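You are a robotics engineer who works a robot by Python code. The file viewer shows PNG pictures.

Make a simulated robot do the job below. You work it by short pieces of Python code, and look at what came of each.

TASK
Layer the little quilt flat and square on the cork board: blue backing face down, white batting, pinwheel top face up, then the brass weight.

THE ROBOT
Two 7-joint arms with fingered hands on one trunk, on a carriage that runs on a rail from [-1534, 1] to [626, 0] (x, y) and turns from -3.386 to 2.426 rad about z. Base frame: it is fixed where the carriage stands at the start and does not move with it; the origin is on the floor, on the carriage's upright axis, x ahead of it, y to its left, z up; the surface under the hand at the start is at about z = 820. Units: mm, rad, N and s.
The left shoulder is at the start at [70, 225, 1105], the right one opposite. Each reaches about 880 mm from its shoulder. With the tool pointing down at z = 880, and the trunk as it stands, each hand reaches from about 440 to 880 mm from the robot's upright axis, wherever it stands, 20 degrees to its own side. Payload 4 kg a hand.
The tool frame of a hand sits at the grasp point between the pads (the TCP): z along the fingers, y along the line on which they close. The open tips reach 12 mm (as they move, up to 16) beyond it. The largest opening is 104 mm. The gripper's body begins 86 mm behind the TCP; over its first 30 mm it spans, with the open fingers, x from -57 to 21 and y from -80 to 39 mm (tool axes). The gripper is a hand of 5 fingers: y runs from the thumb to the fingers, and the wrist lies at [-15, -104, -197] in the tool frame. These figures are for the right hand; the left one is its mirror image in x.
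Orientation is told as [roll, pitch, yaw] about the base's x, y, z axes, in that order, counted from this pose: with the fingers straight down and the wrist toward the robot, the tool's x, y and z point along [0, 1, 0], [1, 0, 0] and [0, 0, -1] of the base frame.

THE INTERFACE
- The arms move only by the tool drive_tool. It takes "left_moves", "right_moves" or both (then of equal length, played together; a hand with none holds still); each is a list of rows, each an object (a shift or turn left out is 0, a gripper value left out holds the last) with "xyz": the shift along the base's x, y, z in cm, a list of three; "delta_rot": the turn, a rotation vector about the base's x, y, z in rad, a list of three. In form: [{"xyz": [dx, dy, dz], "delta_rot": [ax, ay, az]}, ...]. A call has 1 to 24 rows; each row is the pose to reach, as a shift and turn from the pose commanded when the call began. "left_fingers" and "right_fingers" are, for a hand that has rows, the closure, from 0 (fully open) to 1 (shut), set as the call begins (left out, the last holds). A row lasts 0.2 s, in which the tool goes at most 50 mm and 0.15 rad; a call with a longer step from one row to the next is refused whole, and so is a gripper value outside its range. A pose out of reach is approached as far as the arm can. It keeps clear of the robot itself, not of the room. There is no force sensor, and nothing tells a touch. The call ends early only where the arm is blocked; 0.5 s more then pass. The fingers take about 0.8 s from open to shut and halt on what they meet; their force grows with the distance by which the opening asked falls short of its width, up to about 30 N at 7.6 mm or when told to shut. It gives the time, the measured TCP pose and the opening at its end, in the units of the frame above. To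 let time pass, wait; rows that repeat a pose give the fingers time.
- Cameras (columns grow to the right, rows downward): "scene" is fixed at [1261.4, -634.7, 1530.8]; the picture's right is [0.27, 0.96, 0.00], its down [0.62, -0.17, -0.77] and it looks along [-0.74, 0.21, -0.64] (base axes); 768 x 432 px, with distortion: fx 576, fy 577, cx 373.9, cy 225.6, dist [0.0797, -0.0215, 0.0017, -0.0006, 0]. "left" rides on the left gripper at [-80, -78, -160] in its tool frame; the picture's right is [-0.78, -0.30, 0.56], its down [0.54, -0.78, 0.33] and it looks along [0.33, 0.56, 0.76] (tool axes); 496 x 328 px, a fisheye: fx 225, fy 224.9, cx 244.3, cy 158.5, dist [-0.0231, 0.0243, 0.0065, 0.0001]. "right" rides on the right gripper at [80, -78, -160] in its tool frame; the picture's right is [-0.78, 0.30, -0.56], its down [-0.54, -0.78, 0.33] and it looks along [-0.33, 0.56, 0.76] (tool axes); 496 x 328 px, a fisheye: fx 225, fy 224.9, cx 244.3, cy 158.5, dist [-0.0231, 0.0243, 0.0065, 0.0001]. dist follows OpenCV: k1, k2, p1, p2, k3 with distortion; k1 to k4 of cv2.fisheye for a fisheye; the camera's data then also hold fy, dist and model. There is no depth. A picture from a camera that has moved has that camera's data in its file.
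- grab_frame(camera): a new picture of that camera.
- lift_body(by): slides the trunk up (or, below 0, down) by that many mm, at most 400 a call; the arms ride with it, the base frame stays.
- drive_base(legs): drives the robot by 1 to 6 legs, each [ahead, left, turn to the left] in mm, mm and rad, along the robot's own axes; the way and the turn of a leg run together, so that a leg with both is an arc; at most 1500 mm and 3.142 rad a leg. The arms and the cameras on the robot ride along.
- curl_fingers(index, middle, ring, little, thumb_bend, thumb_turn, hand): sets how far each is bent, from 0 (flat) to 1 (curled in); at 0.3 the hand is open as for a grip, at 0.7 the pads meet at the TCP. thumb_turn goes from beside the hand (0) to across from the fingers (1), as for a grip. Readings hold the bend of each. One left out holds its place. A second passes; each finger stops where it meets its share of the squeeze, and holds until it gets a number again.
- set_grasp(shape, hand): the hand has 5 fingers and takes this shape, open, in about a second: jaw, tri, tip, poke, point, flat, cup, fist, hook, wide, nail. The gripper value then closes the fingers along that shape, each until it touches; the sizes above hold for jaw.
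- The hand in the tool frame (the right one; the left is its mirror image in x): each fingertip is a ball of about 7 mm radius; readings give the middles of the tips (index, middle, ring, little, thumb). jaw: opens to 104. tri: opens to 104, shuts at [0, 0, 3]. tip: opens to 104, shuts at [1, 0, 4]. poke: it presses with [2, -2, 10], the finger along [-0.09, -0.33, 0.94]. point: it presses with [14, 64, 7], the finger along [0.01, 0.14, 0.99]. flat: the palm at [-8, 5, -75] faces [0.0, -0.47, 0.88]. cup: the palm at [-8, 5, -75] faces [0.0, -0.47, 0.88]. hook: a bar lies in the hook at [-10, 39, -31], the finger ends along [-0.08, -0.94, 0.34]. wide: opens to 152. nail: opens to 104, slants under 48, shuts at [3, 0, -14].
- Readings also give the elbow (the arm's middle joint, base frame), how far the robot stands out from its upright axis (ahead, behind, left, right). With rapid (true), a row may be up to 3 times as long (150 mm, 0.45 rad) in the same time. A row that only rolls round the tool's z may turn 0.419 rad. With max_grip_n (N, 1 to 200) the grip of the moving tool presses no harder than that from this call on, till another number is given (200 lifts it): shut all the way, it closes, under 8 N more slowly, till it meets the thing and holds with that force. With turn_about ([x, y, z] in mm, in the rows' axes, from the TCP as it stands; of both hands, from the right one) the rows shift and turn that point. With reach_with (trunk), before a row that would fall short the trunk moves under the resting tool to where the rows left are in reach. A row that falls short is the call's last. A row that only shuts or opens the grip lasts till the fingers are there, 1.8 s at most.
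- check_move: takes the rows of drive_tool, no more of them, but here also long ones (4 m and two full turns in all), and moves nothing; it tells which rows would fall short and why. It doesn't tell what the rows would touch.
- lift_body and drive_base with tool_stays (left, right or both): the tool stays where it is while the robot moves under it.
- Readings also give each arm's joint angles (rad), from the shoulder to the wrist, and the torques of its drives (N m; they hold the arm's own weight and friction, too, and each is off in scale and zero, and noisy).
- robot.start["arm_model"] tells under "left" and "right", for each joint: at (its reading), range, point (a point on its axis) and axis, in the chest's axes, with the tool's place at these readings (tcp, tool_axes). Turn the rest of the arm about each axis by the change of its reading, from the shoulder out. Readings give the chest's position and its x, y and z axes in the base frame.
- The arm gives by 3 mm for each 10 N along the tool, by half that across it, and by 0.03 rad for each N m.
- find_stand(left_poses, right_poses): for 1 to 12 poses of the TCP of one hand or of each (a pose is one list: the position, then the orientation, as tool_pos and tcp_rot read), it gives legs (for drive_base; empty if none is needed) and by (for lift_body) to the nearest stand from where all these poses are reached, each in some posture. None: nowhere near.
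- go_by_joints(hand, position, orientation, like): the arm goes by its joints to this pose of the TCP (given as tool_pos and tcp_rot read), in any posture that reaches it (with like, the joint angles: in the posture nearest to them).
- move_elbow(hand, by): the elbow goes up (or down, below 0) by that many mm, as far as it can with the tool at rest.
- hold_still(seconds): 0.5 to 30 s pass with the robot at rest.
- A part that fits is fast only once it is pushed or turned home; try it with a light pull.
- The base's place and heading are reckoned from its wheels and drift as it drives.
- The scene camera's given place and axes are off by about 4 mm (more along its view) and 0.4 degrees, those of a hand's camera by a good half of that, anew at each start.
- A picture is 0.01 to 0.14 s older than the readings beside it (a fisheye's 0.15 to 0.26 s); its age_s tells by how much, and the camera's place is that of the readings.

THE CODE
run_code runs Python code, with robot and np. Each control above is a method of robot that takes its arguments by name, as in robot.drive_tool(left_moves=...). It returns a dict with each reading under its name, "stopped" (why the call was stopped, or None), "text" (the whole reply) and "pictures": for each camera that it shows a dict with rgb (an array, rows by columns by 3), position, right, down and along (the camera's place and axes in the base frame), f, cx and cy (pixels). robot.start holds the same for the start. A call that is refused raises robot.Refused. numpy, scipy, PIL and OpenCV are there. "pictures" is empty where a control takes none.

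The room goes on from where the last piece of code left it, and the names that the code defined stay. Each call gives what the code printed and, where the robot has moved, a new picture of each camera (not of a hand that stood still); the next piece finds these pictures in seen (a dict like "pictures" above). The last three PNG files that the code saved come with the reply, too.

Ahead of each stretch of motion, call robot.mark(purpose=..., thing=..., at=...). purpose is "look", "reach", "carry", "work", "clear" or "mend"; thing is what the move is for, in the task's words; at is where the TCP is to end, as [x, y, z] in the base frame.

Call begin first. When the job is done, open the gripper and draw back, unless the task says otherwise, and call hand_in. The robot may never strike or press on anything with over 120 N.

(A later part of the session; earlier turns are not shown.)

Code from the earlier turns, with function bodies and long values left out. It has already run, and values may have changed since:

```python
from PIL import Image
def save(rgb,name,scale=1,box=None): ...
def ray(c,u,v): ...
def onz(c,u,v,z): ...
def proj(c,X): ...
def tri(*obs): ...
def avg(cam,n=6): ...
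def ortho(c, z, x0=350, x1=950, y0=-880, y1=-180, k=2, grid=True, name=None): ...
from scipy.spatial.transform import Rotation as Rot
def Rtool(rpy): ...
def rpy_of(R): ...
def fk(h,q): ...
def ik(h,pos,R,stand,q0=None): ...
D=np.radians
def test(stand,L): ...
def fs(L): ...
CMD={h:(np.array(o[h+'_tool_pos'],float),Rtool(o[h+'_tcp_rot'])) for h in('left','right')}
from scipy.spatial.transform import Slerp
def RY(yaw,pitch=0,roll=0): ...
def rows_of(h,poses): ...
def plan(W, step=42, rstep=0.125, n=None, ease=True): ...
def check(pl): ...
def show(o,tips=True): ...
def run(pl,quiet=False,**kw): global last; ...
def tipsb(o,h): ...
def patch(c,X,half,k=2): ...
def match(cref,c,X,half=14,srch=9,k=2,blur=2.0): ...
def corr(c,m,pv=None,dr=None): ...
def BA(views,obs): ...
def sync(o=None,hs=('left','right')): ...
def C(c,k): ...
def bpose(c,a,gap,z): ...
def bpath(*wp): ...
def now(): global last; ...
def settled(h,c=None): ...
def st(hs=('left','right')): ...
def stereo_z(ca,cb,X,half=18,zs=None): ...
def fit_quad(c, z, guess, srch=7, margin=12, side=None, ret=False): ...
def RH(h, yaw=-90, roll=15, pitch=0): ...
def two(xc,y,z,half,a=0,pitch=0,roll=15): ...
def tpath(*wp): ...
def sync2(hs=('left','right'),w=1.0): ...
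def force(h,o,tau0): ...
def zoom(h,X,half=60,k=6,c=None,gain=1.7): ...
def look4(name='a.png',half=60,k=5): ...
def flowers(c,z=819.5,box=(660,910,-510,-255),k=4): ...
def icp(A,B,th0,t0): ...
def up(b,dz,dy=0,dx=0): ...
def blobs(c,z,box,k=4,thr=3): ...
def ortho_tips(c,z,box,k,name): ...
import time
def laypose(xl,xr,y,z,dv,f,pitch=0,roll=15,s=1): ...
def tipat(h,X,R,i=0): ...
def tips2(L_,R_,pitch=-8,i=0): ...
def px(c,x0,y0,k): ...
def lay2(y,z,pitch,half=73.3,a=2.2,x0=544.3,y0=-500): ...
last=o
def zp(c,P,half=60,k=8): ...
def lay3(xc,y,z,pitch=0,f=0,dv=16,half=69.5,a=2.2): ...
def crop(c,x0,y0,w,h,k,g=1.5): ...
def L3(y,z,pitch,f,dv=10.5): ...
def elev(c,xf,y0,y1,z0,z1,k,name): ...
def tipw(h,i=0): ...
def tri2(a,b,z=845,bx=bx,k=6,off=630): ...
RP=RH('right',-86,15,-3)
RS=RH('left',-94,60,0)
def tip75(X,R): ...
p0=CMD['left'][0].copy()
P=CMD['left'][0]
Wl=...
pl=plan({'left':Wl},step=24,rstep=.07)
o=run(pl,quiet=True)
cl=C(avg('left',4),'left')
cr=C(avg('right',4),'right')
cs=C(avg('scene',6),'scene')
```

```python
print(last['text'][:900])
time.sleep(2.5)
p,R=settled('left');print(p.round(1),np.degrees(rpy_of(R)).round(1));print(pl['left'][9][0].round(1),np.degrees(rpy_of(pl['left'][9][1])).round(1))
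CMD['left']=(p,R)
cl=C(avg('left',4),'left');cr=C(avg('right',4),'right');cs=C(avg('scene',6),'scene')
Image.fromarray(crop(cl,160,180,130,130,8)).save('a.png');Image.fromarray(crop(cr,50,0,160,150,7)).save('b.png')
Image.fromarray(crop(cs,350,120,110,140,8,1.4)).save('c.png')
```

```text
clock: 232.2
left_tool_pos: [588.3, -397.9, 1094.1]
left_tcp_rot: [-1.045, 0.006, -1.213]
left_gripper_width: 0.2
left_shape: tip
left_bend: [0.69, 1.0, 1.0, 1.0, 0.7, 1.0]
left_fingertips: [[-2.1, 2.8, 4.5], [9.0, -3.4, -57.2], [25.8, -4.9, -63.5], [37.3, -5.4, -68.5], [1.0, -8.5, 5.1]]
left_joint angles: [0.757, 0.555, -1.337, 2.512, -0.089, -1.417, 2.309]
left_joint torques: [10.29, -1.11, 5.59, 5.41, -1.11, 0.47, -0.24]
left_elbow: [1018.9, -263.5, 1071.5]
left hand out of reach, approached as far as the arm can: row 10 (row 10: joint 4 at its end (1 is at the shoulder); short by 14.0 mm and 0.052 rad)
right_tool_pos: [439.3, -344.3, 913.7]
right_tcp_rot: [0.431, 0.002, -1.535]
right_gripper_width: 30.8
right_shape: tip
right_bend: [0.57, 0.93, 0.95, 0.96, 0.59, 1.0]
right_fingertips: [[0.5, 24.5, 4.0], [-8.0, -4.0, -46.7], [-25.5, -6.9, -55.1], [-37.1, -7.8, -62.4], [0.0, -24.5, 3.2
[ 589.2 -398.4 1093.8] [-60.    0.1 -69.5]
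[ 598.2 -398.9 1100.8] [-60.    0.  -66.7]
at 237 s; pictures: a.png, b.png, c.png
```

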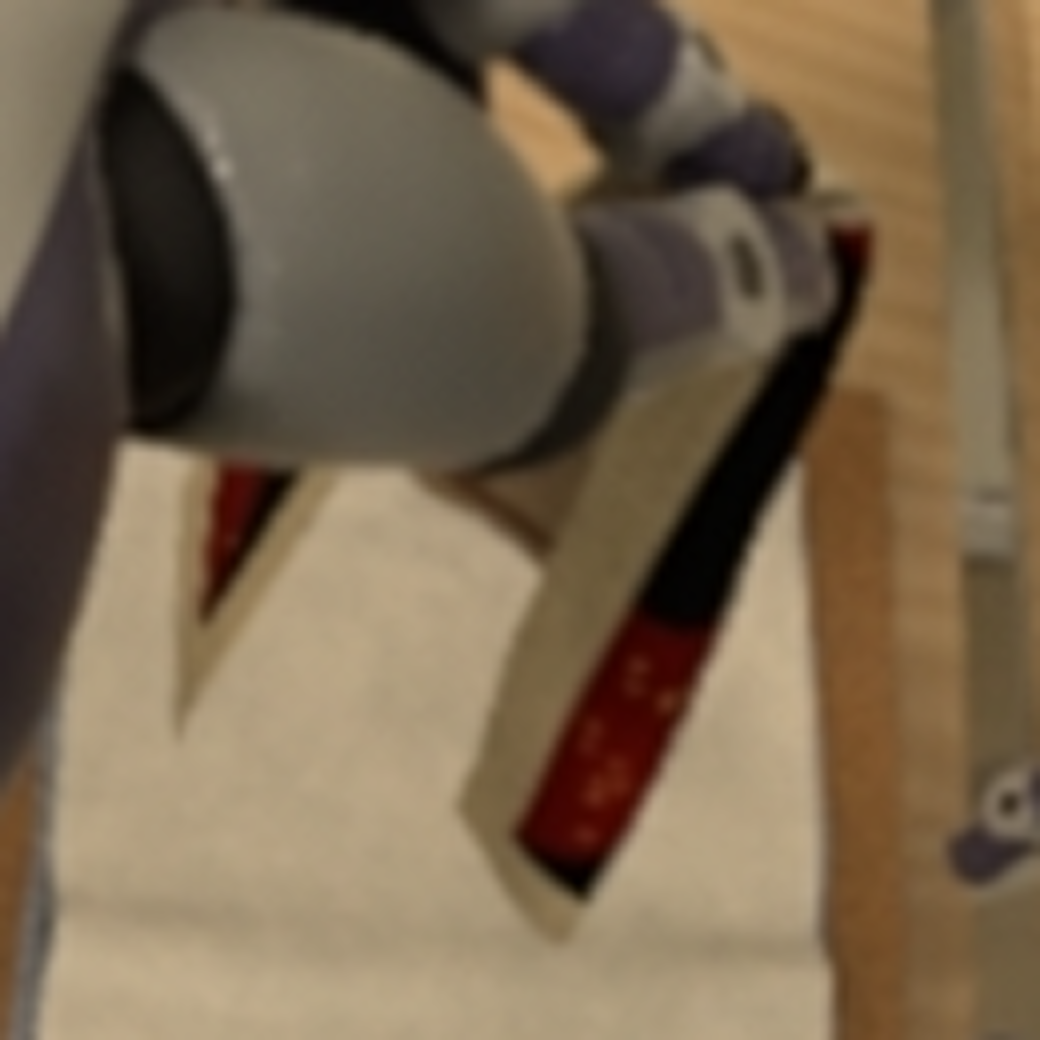

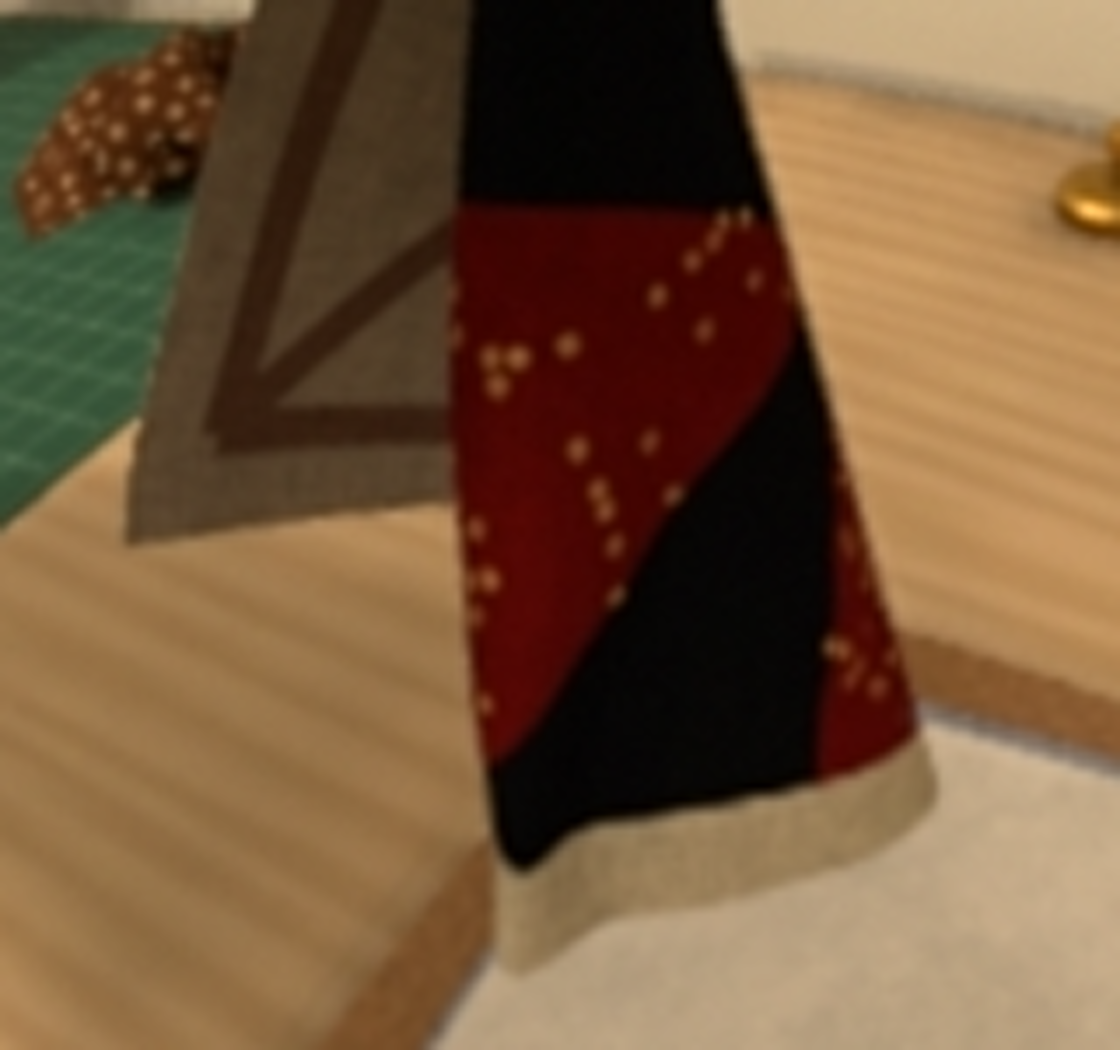

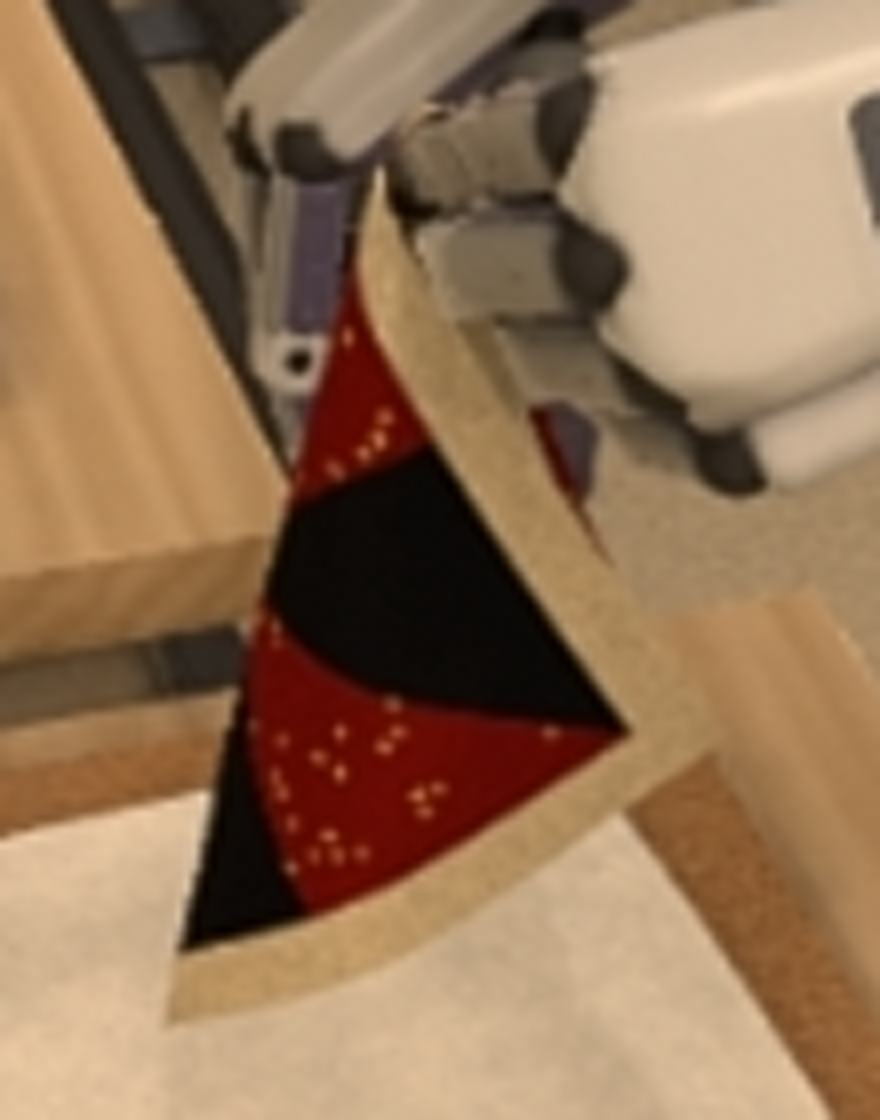

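```python
a=px(cl,160,180,8);b=px(cr,50,0,7);s=px(cs,350,120,8)
print('crease edge',tri(a(560,943),b(517,975)))
print('crease border',tri(a(585,897),b(522,872)))
print('far-left corner',tri(a(177,740),b(127,545),s(720,745)))
print('far-left inner',tri(a(201,625),b(222,440),s(630,737)))
print('mid seam at silhouette',tri(a(712,627),b(465,203)))
print('dots3',tri(a(665,700),b(497,385)))
print('bottom',tri(s(165,1025),b(935,800)))
# rays of the hidden corner
for nm,u in [('NR corner',a(460,805)),('NR inner',a(515,838)),('mid inner',a(640,612))]:
    o_,d_=ray(*u);print(nm,[(o_+d_*(z-o_[2])/d_[2]).round(1).tolist() for z in (1010,940,925,915)])
print(tipw('left'),tipw('left',4))
```

```text
crease edge (array([ 548.1, -336.9,  942.1]), [0.9, 0.9])
crease border (array([ 548.4, -343.6,  954.1]), [0.7, 0.7])
far-left corner (array([ 622.7, -352.4,  976.3]), [1.4, 0.4, 1.3])
far-left inner (array([ 621.5, -370.5,  980.6]), [0.5, 0.5, 1.0])
mid seam at silhouette (array([ 559.1, -369.6, 1025.6]), [0.8, 0.8])
dots3 (array([ 556.5, -365.4, 1005.5]), [0.6, 0.6])
bottom (array([ 552.4, -444.9,  863.9]), [1.7, 1.7])
NR corner [[587.3, -343.7, 1010.0], [567.2, -359.2, 940.0], [562.9, -362.5, 925.0], [560.1, -364.7, 915.0]]
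NR inner [[579.4, -340.2, 1010.0], [556.9, -354.6, 940.0], [552.1, -357.7, 925.0], [548.9, -359.8, 915.0]]
mid inner [[563.0, -376.5, 1010.0], [535.7, -401.8, 940.0], [529.9, -407.2, 925.0], [526.0, -410.8, 915.0]]
[ 585.6 -402.8 1093.3] [ 582.6 -391.8 1090.4]
at 237 s; pictures: none, as the robot has not moved
```

```python
M=np.array([553,-352,953.])
for yaw,roll in [(-165,65),(-155,65),(-145,65),(-135,65)]:
    RG=RH('right',yaw,roll,0);z=RG[:,2]
    Wr=[(np.array([480,-305,950.]),RH('right',(yaw-90)/2,50,0)),(M-55*z,RG),(M-4*z,RG)]
    pl=plan({'right':Wr},step=25,rstep=.12)
    print(yaw,roll,len(pl['right']),z.round(2),RG[:,1].round(2),check(pl)[:300],'wrist',(M+RG@[-15,-104,-197]).round(),'cam',(M+RG@[80,-78,-160]).round())
```

```text
-165 65 17 [ 0.23 -0.88 -0.42] [-0.97 -0.26  0.  ] right hand would fall short: row 3, 4, 5, 6, 7, 8, 9, 10, 11, 12, 13, 14 (row 3: joint 4 at its end (1 is at the shoulder); short by 7.0 mm and 0.052 rad; another posture of the arm reaches the last pose; with reach_with the robot looks for a place from which the rows are in reach)
right fingertips  wrist [ 606. -147. 1023.] cam [ 600. -224. 1093.]
-155 65 16 [ 0.38 -0.82 -0.42] [-0.91 -0.42  0.  ] right hand would fall short: row 3, 4, 5, 6, 7, 8, 9, 10, 11, 12, 13 (row 3: joint 4 at its end (1 is at the shoulder); short by 7.0 mm and 0.052 rad; another posture of the arm reaches the last pose; with reach_with the robot looks for a place from which the rows are in reach)
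right fingertips at t wrist [ 569. -140. 1023.] cam [ 577. -218. 1093.]
-145 65 15 [ 0.52 -0.74 -0.42] [-0.82 -0.57  0.  ] right hand would fall short: row 3, 4, 5, 6, 7, 8, 9, 10, 11, 12 (row 3: joint 4 at its end (1 is at the shoulder); short by 6.0 mm and 0.052 rad; another posture of the arm reaches the last pose; with reach_with the robot looks for a place from which the rows are in reach)
right fingertips at the l wrist [ 532. -141. 1023.] cam [ 553. -216. 1093.]
-135 65 14 [ 0.64 -0.64 -0.42] [-0.71 -0.71  0.  ] right hand would fall short: row 3, 4, 5, 6, 7, 8, 9, 10 (row 3: joint 4 at its end (1 is at the shoulder); short by 5.0 mm and 0.035 rad; another posture of the arm reaches the last pose; with reach_with the robot looks for a place from which the rows are in reach)
right fingertips at the last pose wrist [ 496. -148. 1023.] cam [ 530. -218. 1093.]
at 237 s; pictures: scene
```

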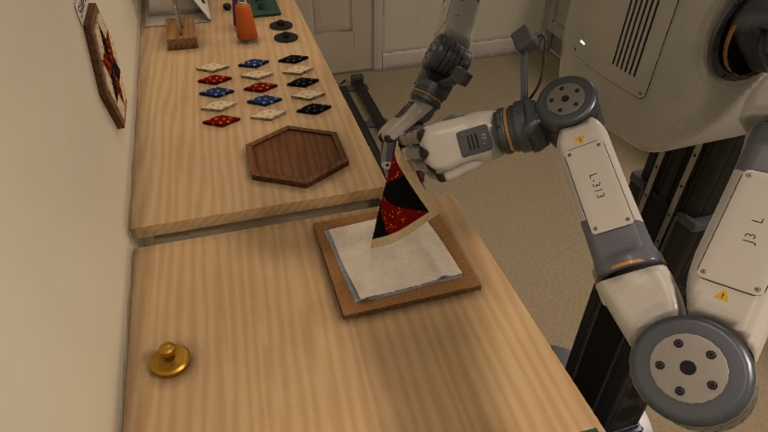

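```python
pL0,RL0=CMD['left']
def moved(X,pL,RLn):return pL+RLn@RL0.T@(np.array(X,float)-pL0)
pL=np.array([650,-570,1090.]);RLn=RH('left',-52,60,0)
M2=moved(M,pL,RLn);print(M2.round(1))
RG=RH('right',-143,65,0);z=RG[:,2]
Wl=[(np.array([605,-450,1096.]),RH('left',-67,60,0)),(np.array([635,-535,1093.]),RH('left',-57,60,0)),(pL,RLn)]
Wr=[(np.array([445,-365,935.]),RH('right',-100,36,0)),(np.array([495,-425,960.]),RH('right',-125,55,0)),(M2-65*z,RG)]
pl=plan({'left':Wl,'right':Wr},step=16,rstep=.08)
print(len(pl['left']),check(pl))
pl2=plan({'left':Wl+[(pL,RLn)],'right':Wr+[(M2-4*z,RG)]},step=20,rstep=.1);print(check(pl2))
```

```text
[ 601.6 -537.   949.1]
19 every row is in reach
left fingertips at the last pose, as now bent (base frame): [[647.0, -574.0, 1090.0], [689.0, -533.0, 1110.0], [699.0, -522.0, 1100.0], [706.0, -515.0, 1092.0], [640.0, -564.0, 1087.0]]
right fingertips at the last pose, as now bent (base frame): [[549.0, -507.0, 975.0], [541.0, -451.0, 989.0], [535.0, -438.0, 977.0], [529.0, -428.0, 969.0], [587.0, -477.0, 976.0]]
every row is in reach
left fingertips at the last pose, as now bent (base frame): [[647.0, -574.0, 1090.0], [689.0, -533.0, 1110.0], [699.0, -522.0, 1100.0], [706.0, -515.0, 1092.0], [640.0, -564.0, 1087.0]]
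right fingertips at the last pose, as now bent (base frame): [[582.0, -552.0, 949.0], [575.0, -495.0, 963.0], [568.0, -482.0, 951.0], [562.0, -472.0, 944.0], [621.0, -521.0, 950.0]]
at 237 s; pictures: scene
```

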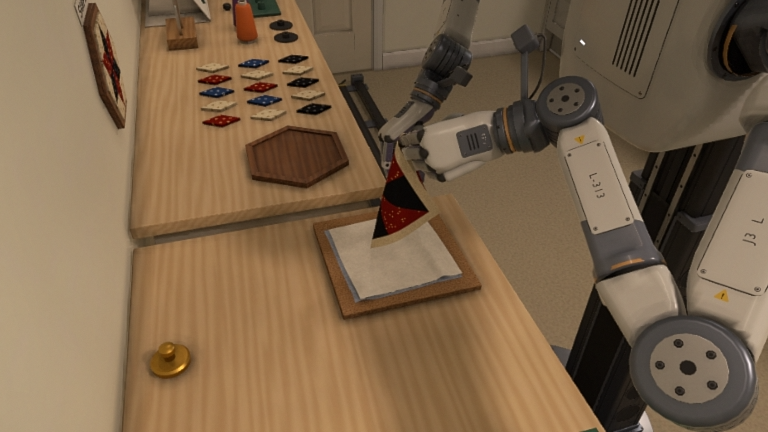

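```python
robot.mark(purpose='mend',thing='pinwheel top',at=[600,-535,950])
o=run(pl,quiet=True)
print(o['left_gripper_width'],o['left_fingertips'][0],o['left_fingertips'][4])
time.sleep(3)
st()
cl=C(avg('left',4),'left');cr=C(avg('right',4),'right');cs=C(avg('scene',6),'scene')
def zs(c,P,half,k,g=1.5):
    u,v=proj(c,np.array([P]))[0];u=int(np.clip(u,half,c['rgb'].shape[1]-half));v=int(np.clip(v,half,c['rgb'].shape[0]-half))
    return crop(c,u-half,v-half,2*half,2*half,k,g),px(c,u-half,v-half,k)
A,a=zs(cl,M2,60,8);B,b=zs(cr,M2,60,8);S,s=zs(cs,M2,60,8)
Image.fromarray(np.concatenate([A,B],1)).save('a.png');Image.fromarray(S).save('b.png')
```

```text
0.2 [-2.5, 4.5, 4.1] [1.4, -9.1, 4.5]
left settled [ 649.5 -568.  1090.2] err [-0.5  2.   0.2] [-60.2   0.1 -51.9]
right settled [ 567.2 -490.1  978.7] err [ 1.1 -0.2  2.1] [  64.9   -0.1 -142.8]
at 245 s; pictures: scene, right, left, a.png, b.png
```

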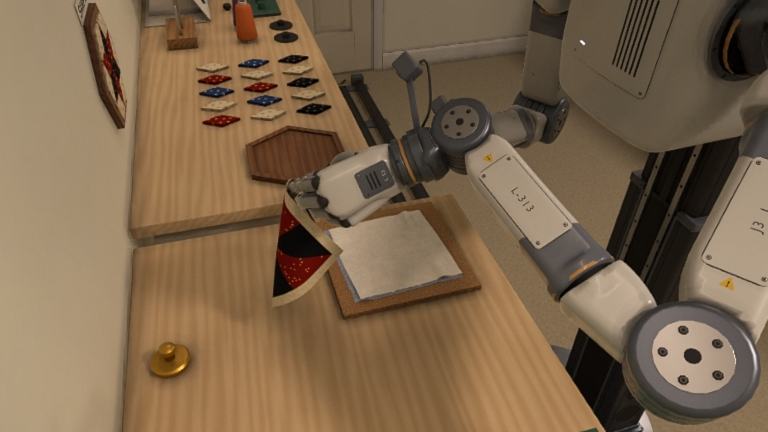

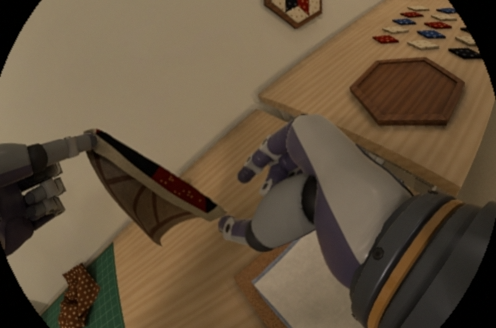

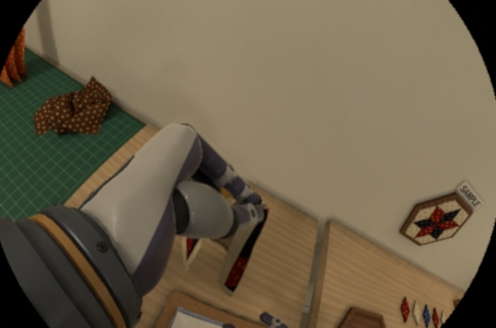

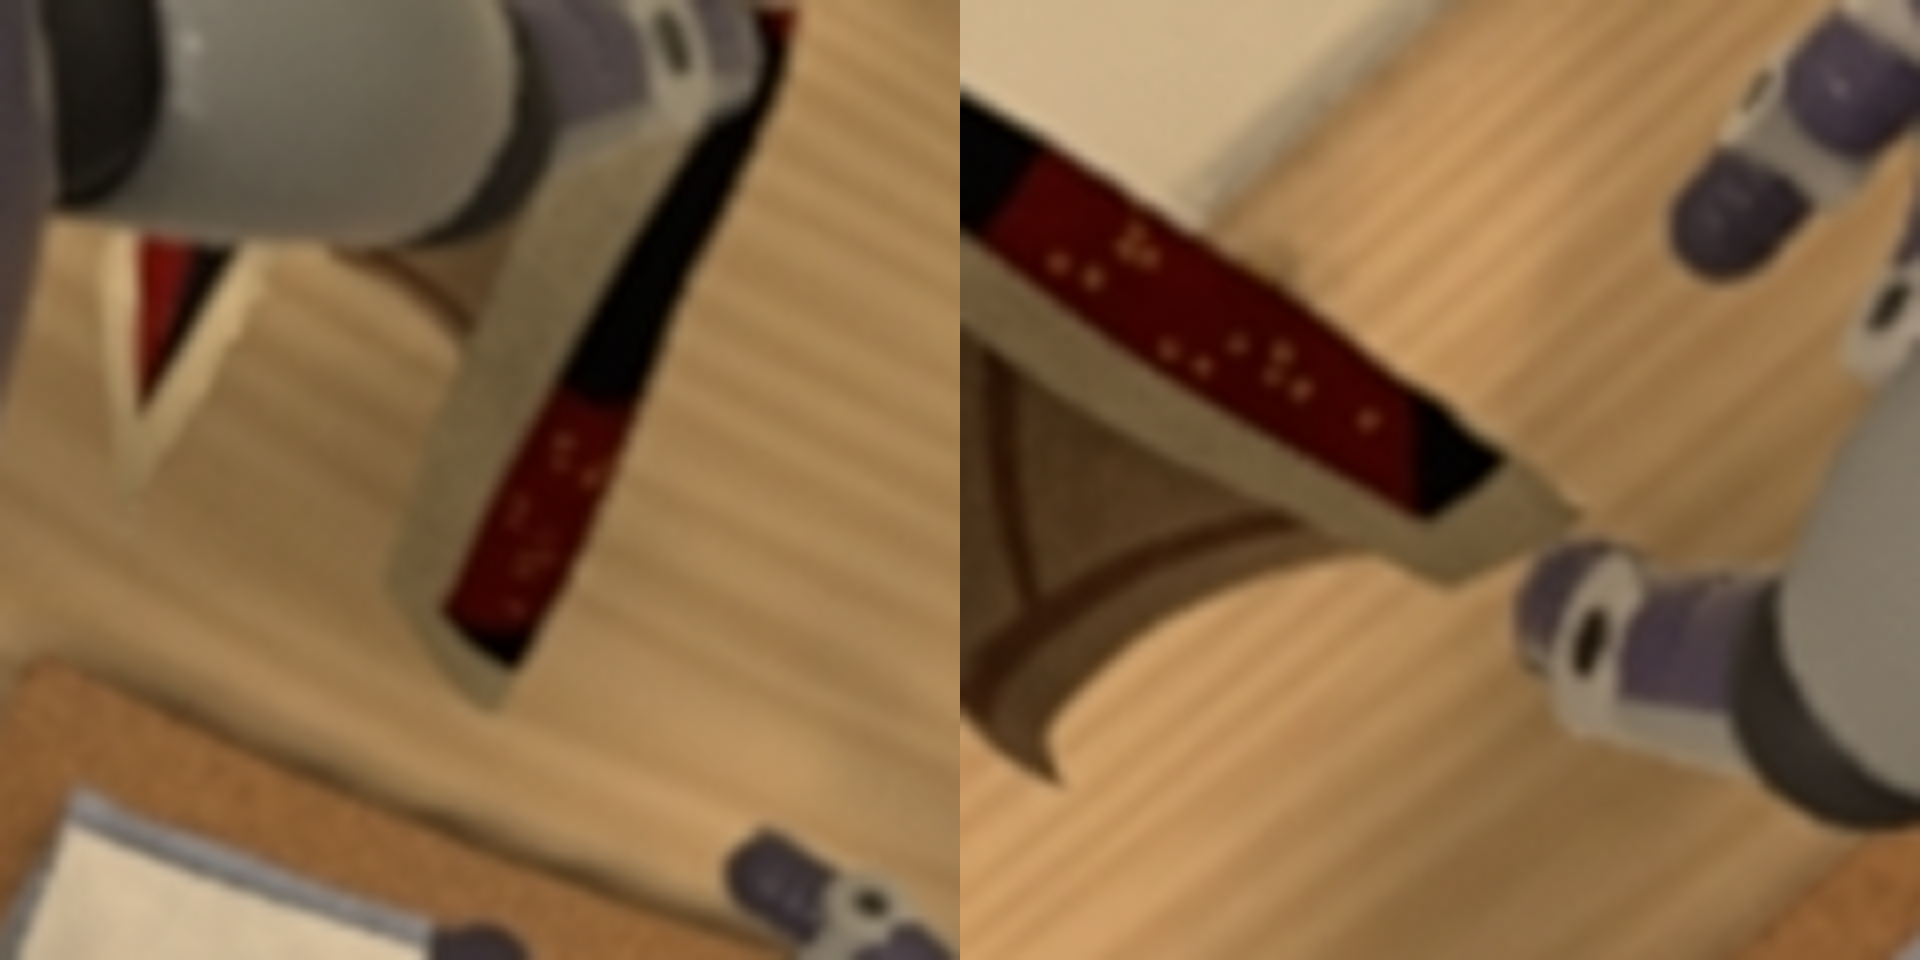

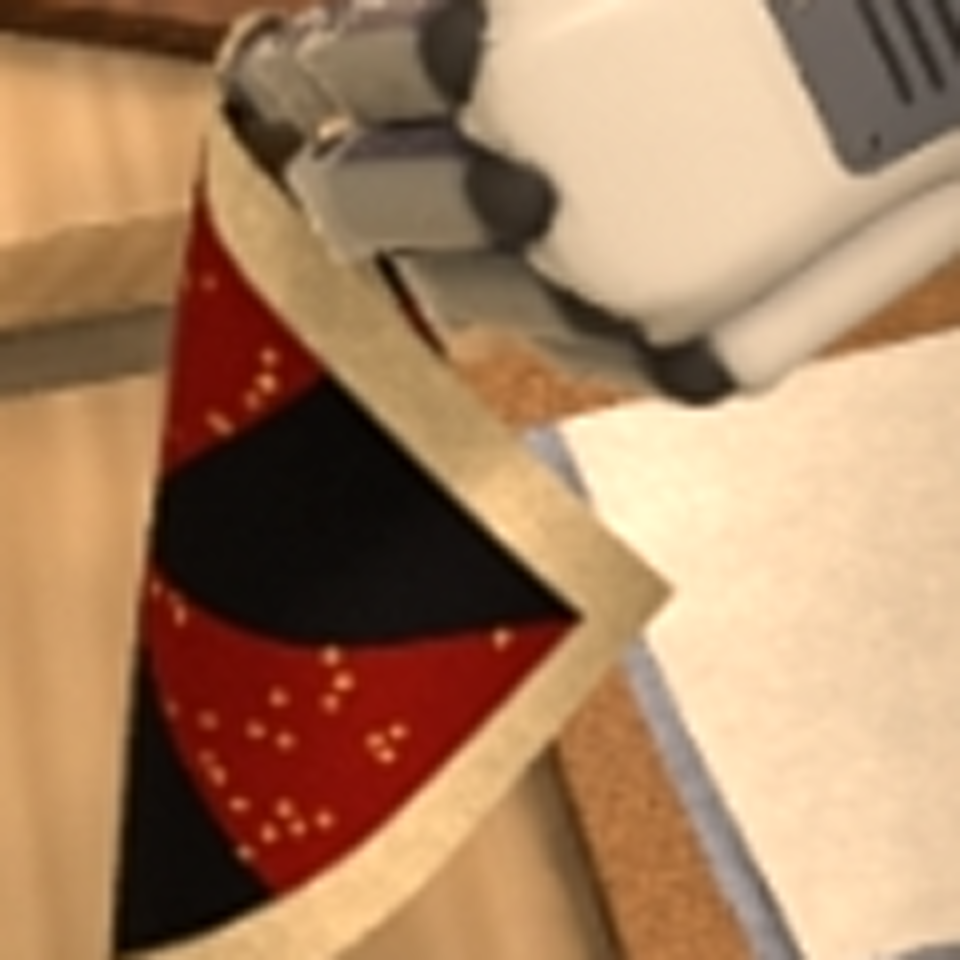

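```python
pts={}
for n,u,v in [('corner',(385,590),(487,588)),('inner corner',(442,610),(468,519)),('crease edge',(495,713),(622,517)),('crease border',(516,668),(548,460)),('diag at crease',(530,630),(455,400)),('mid inner',(561,388),(24,235)),('mid crease',(640,404),(80,152)),('dot',(516,607),(408,419)),('dots3',(590,472),(175,245))]:
    X,r=tri(a(*u),b(*v));pts[n]=X;print(n,X,r)
print(np.linalg.norm(pts['corner']-pts['inner corner']),np.linalg.norm(pts['corner']-pts['crease edge']),np.linalg.norm(pts['inner corner']-pts['mid inner']))
print(tipw('right'),tipw('right',4))
```

```text
corner [ 614.8 -537.5  933.3] [0.8, 0.8]
inner corner [ 607.7 -534.   949.2] [1.1, 1.1]
crease edge [ 590.8 -522.6  941.4] [0.7, 0.7]
crease border [ 593.1 -529.   952.2] [1.1, 1.1]
diag at crease [ 596.8 -532.1  967.4] [2.0, 2.0]
mid inner [ 621.  -549.7 1019.1] [1.1, 1.1]
mid crease [ 609.4 -552.5 1020.3] [1.7, 1.7]
dot [ 602.1 -533.3  970.2] [0.9, 0.9]
dots3 [ 608.4 -546.2 1005. ] [1.5, 1.5]
17.76147516396095 29.387412271242933 72.86556113830454
[ 550.  -508.   977.5] [ 588.5 -477.6  977.3]
at 245 s; pictures: none, as the robot has not moved
```

```python
M3=np.array([597.5,-534,953.5]);z=RG[:,2]
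robot.mark(purpose='mend',thing='pinwheel top',at=(M3-4*z).round().tolist())
o=run(plan({'right':[(M3-4*z-[1,0,1.5],RG)]},step=14),quiet=True)
time.sleep(.5)
st();print(tipw('right'),tipw('right',4))
cl=C(avg('left',4),'left');cr=C(avg('right',4),'right')
A,a=zs(cl,M3,40,12);B,b=zs(cr,M3,40,12)
Image.fromarray(np.concatenate([A,B],1)).save('a.png')
```

```text
left settled [ 649.5 -568.  1090.2] err [-0.5  2.   0.2] [-60.2   0.1 -51.9]
right settled [ 596.2 -531.9  953.8] err [ 1.9 -0.8  0.1] [  65.1   -0.2 -142.8]
[ 579.1 -549.8  952.7] [ 617.5 -519.5  952.4]
at 248 s; pictures: scene, right, a.png
```

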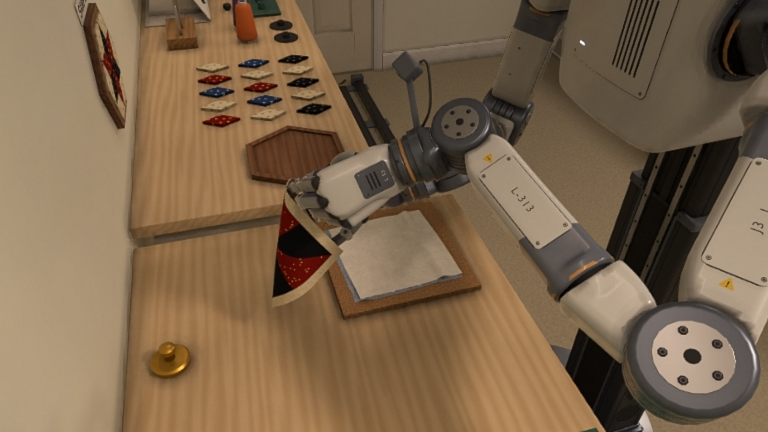

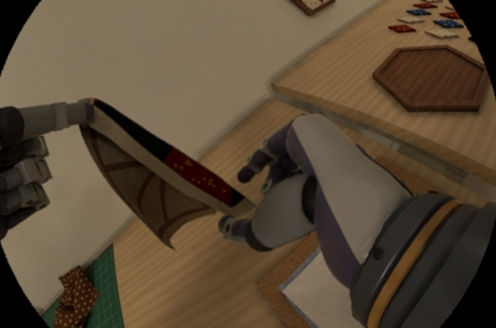

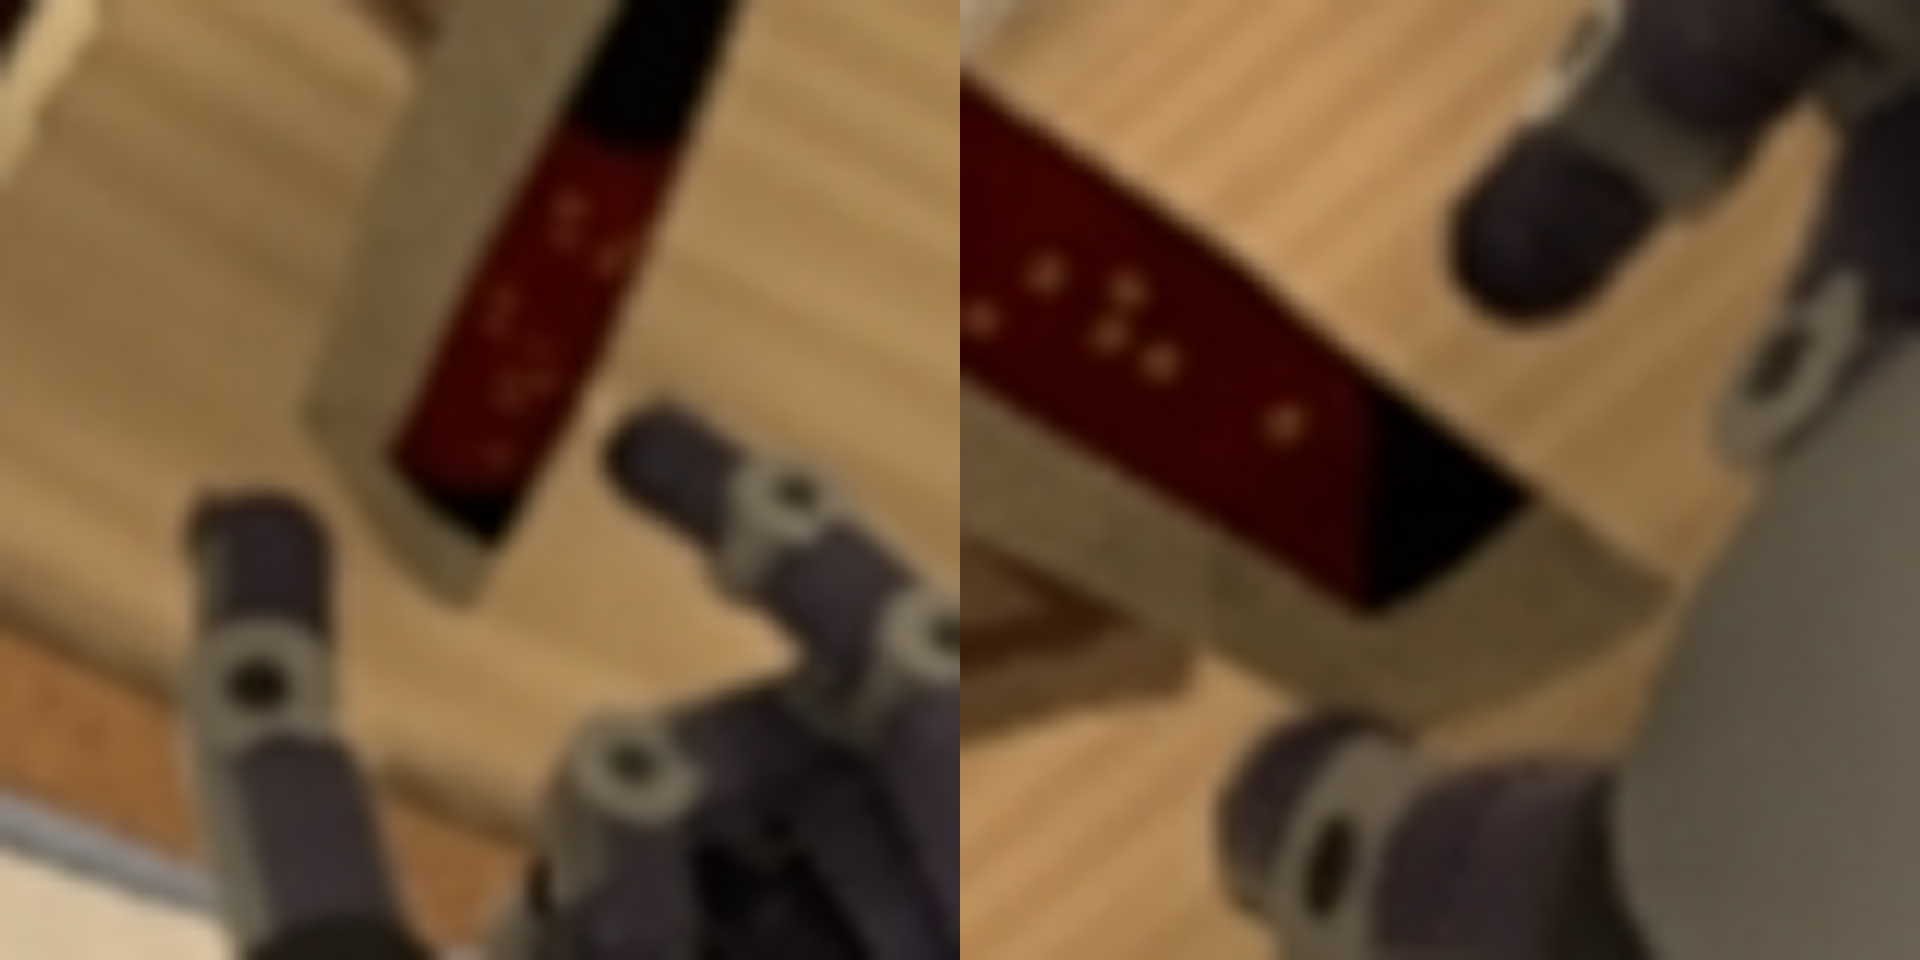

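```python
p0=CMD['right'][0].copy()
o=run({'right':[(p0+[0,0,1],RG)]*2},quiet=True,right_fingers=1,max_grip_n=7)
time.sleep(.3)
print(o['right_gripper_width'],o['right_fingertips'][0],o['right_fingertips'][4],o['left_gripper_width'],o['left_fingertips'][0],o['left_fingertips'][4])
cl=C(avg('left',4),'left');cr=C(avg('right',4),'right')
A,a=zs(cl,M3,40,12,2);B,b=zs(cr,M3,40,12,2)
Image.fromarray(np.concatenate([A,B],1)).save('a.png')
```

```text
5.2 [0.9, 11.2, 5.0] [-0.1, -12.1, 4.0] 0.2 [-2.5, 4.5, 4.1] [1.4, -9.1, 4.5]
at 250 s; pictures: scene, right, a.png
```

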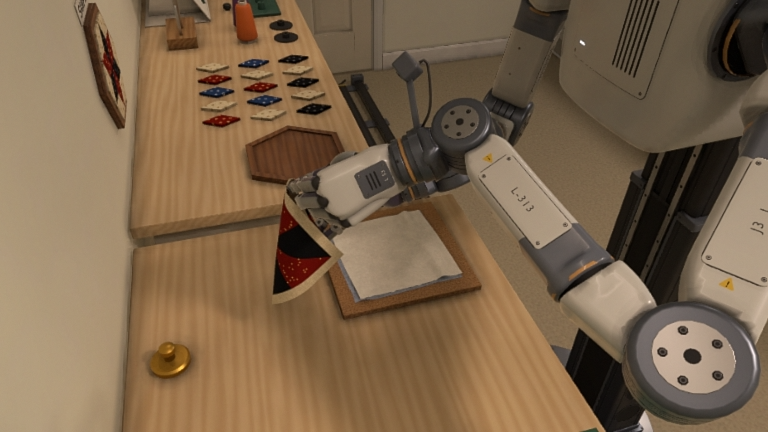

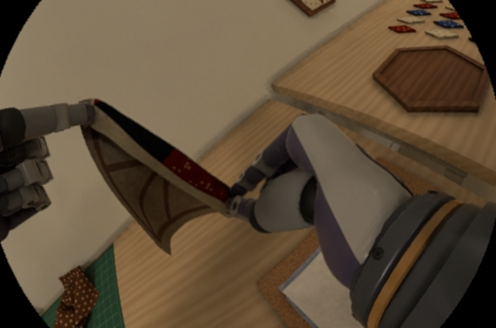

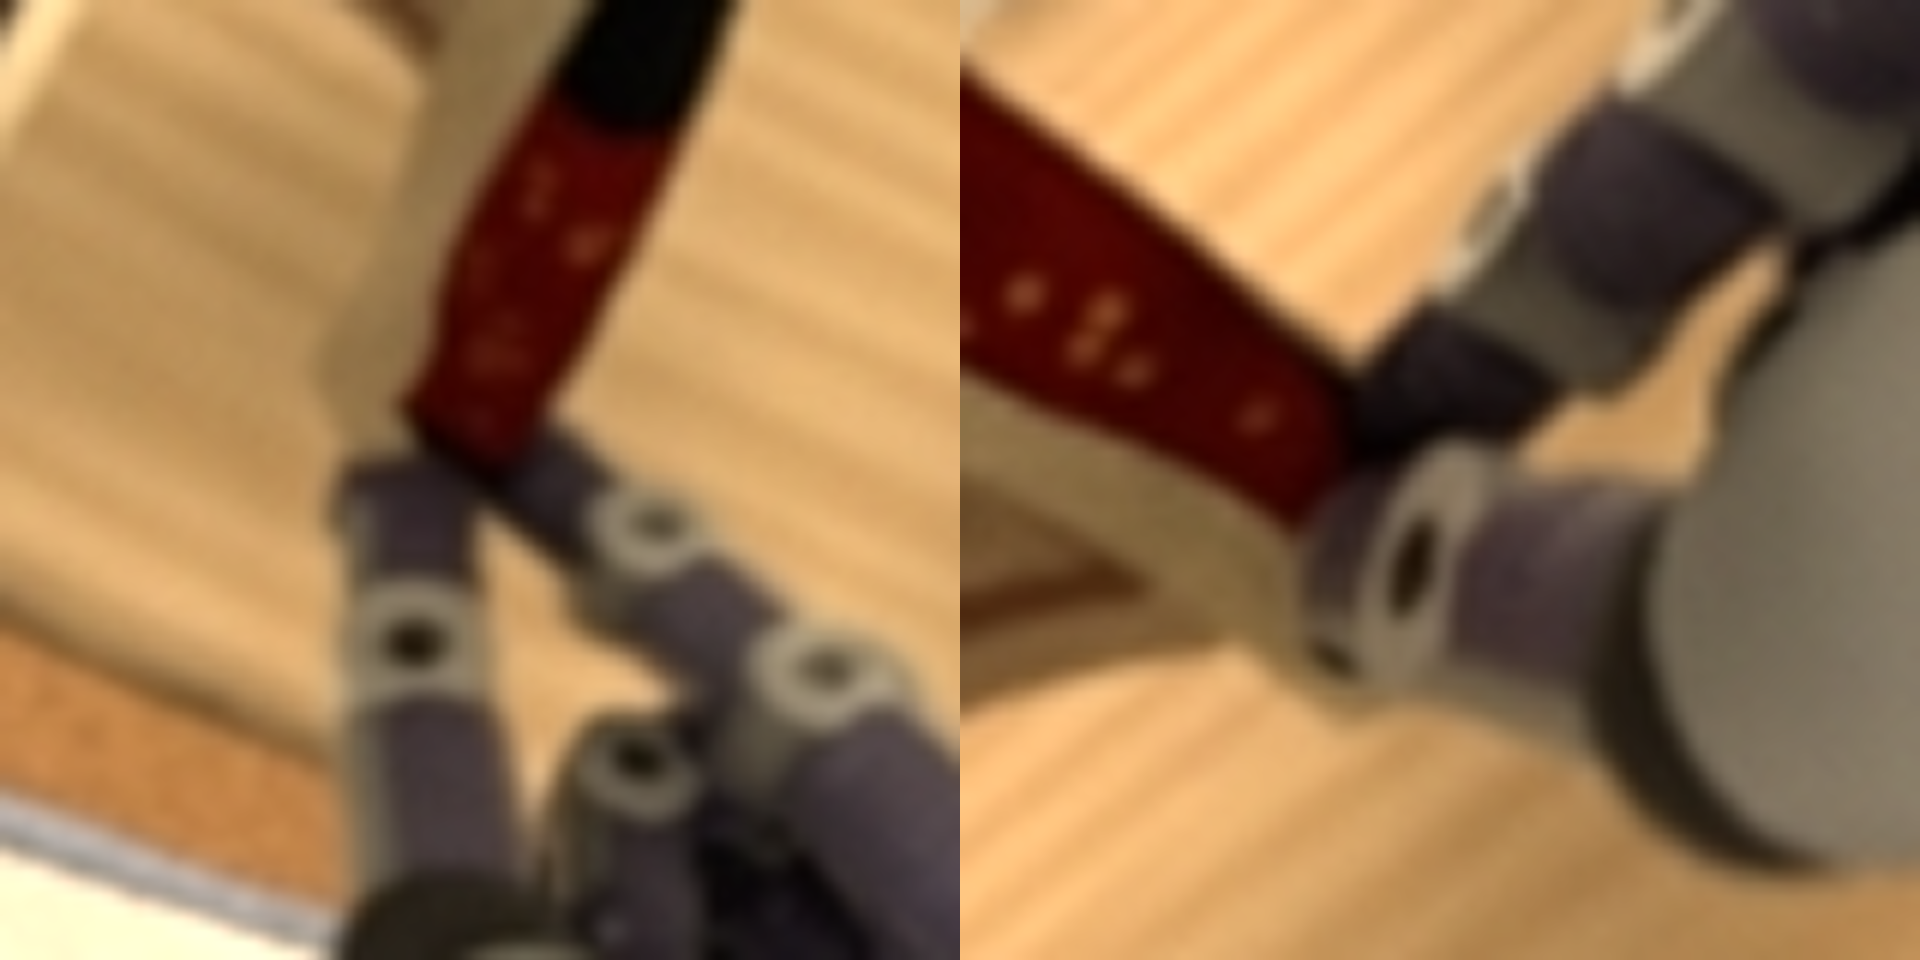

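```python
oL=np.array([-.5,-2.3,4.3]);oR=np.array([.4,-.5,4.5])
Lp=CMD['left'][0]+CMD['left'][1]@oL;Rp=CMD['right'][0]+CMD['right'][1]@oR
d0=Lp-Rp;c0=(Lp+Rp)/2;print(np.linalg.norm(d0))
e=np.array([np.cos(D(3)),np.sin(D(3)),0]);d1=144*e;c1=np.array([548,-500,1015.])
RL1=RH('left',-87,60,0);RR1=RH('right',-87,15,0)
sl=Slerp([0,1],Rot.from_matrix([CMD['left'][1],RL1]));sr=Slerp([0,1],Rot.from_matrix([CMD['right'][1],RR1]))
om=np.arccos(d0@d1/np.linalg.norm(d0)/np.linalg.norm(d1))
W={'left':[],'right':[]}
for t in np.linspace(0,1,7)[1:]:
    d=(np.sin((1-t)*om)*d0+np.sin(t*om)*d1)/np.sin(om);c=c0+(c1-c0)*t+[0,0,22*np.sin(np.pi*t)]
    a_,b_=sl(t).as_matrix(),sr(t).as_matrix()
    W['left'].append((c+d/2-a_@oL,a_));W['right'].append((c-d/2-b_@oR,b_))
pl=plan(W,step=14,rstep=.075)
tx=check(pl);print(len(pl['left']),tx)
if tx.startswith('every'):
    robot.mark(purpose='mend',thing='pinwheel top',at=[548,-500,1015])
    o=run(pl,quiet=True)
    time.sleep(2)
    print(o['right_gripper_width'],o['right_fingertips'][0],o['right_fingertips'][4],o['left_gripper_width'],o['left_fingertips'][0],o['left_fingertips'][4])
    cl=C(avg('left',4),'left');cr=C(avg('right',4),'right');cs=C(avg('scene',6),'scene')
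    save((cl['rgb']*1.5).clip(0,255),'a.png',3);save((cr['rgb']*1.5).clip(0,255),'b.png',3);Image.fromarray(crop(cs,260,110,240,220,5,1.3)).save('c.png')
    st()
```

```text
148.01868753288764
20 every row is in reach
left fingertips at the last pose, as now bent (base frame): [[618.0, -501.0, 1016.0], [676.0, -491.0, 1037.0], [690.0, -488.0, 1027.0], [700.0, -486.0, 1019.0], [619.0, -488.0, 1014.0]]
right fingertips at the last pose, as now bent (base frame): [[477.0, -510.0, 1015.0], [451.0, -504.0, 1074.0], [433.0, -503.0, 1077.0], [420.0, -502.0, 1077.0], [474.0, -496.0, 1015.0]]
0.0 [1.1, 5.9, 5.2] [-1.4, -7.1, 2.9] 0.2 [-2.5, 4.5, 4.1] [1.4, -9.1, 4.5]
left settled [ 623.4 -497.2 1019. ] err [-0.6  1.1  2.3] [-60.3  -0.1 -86.8]
right settled [ 476.  -504.9 1019.5] err [ 1.4 -0.5  0.2] [ 15.1   0.3 -87.1]
at 263 s; pictures: scene, right, left, a.png, b.png, c.png
```

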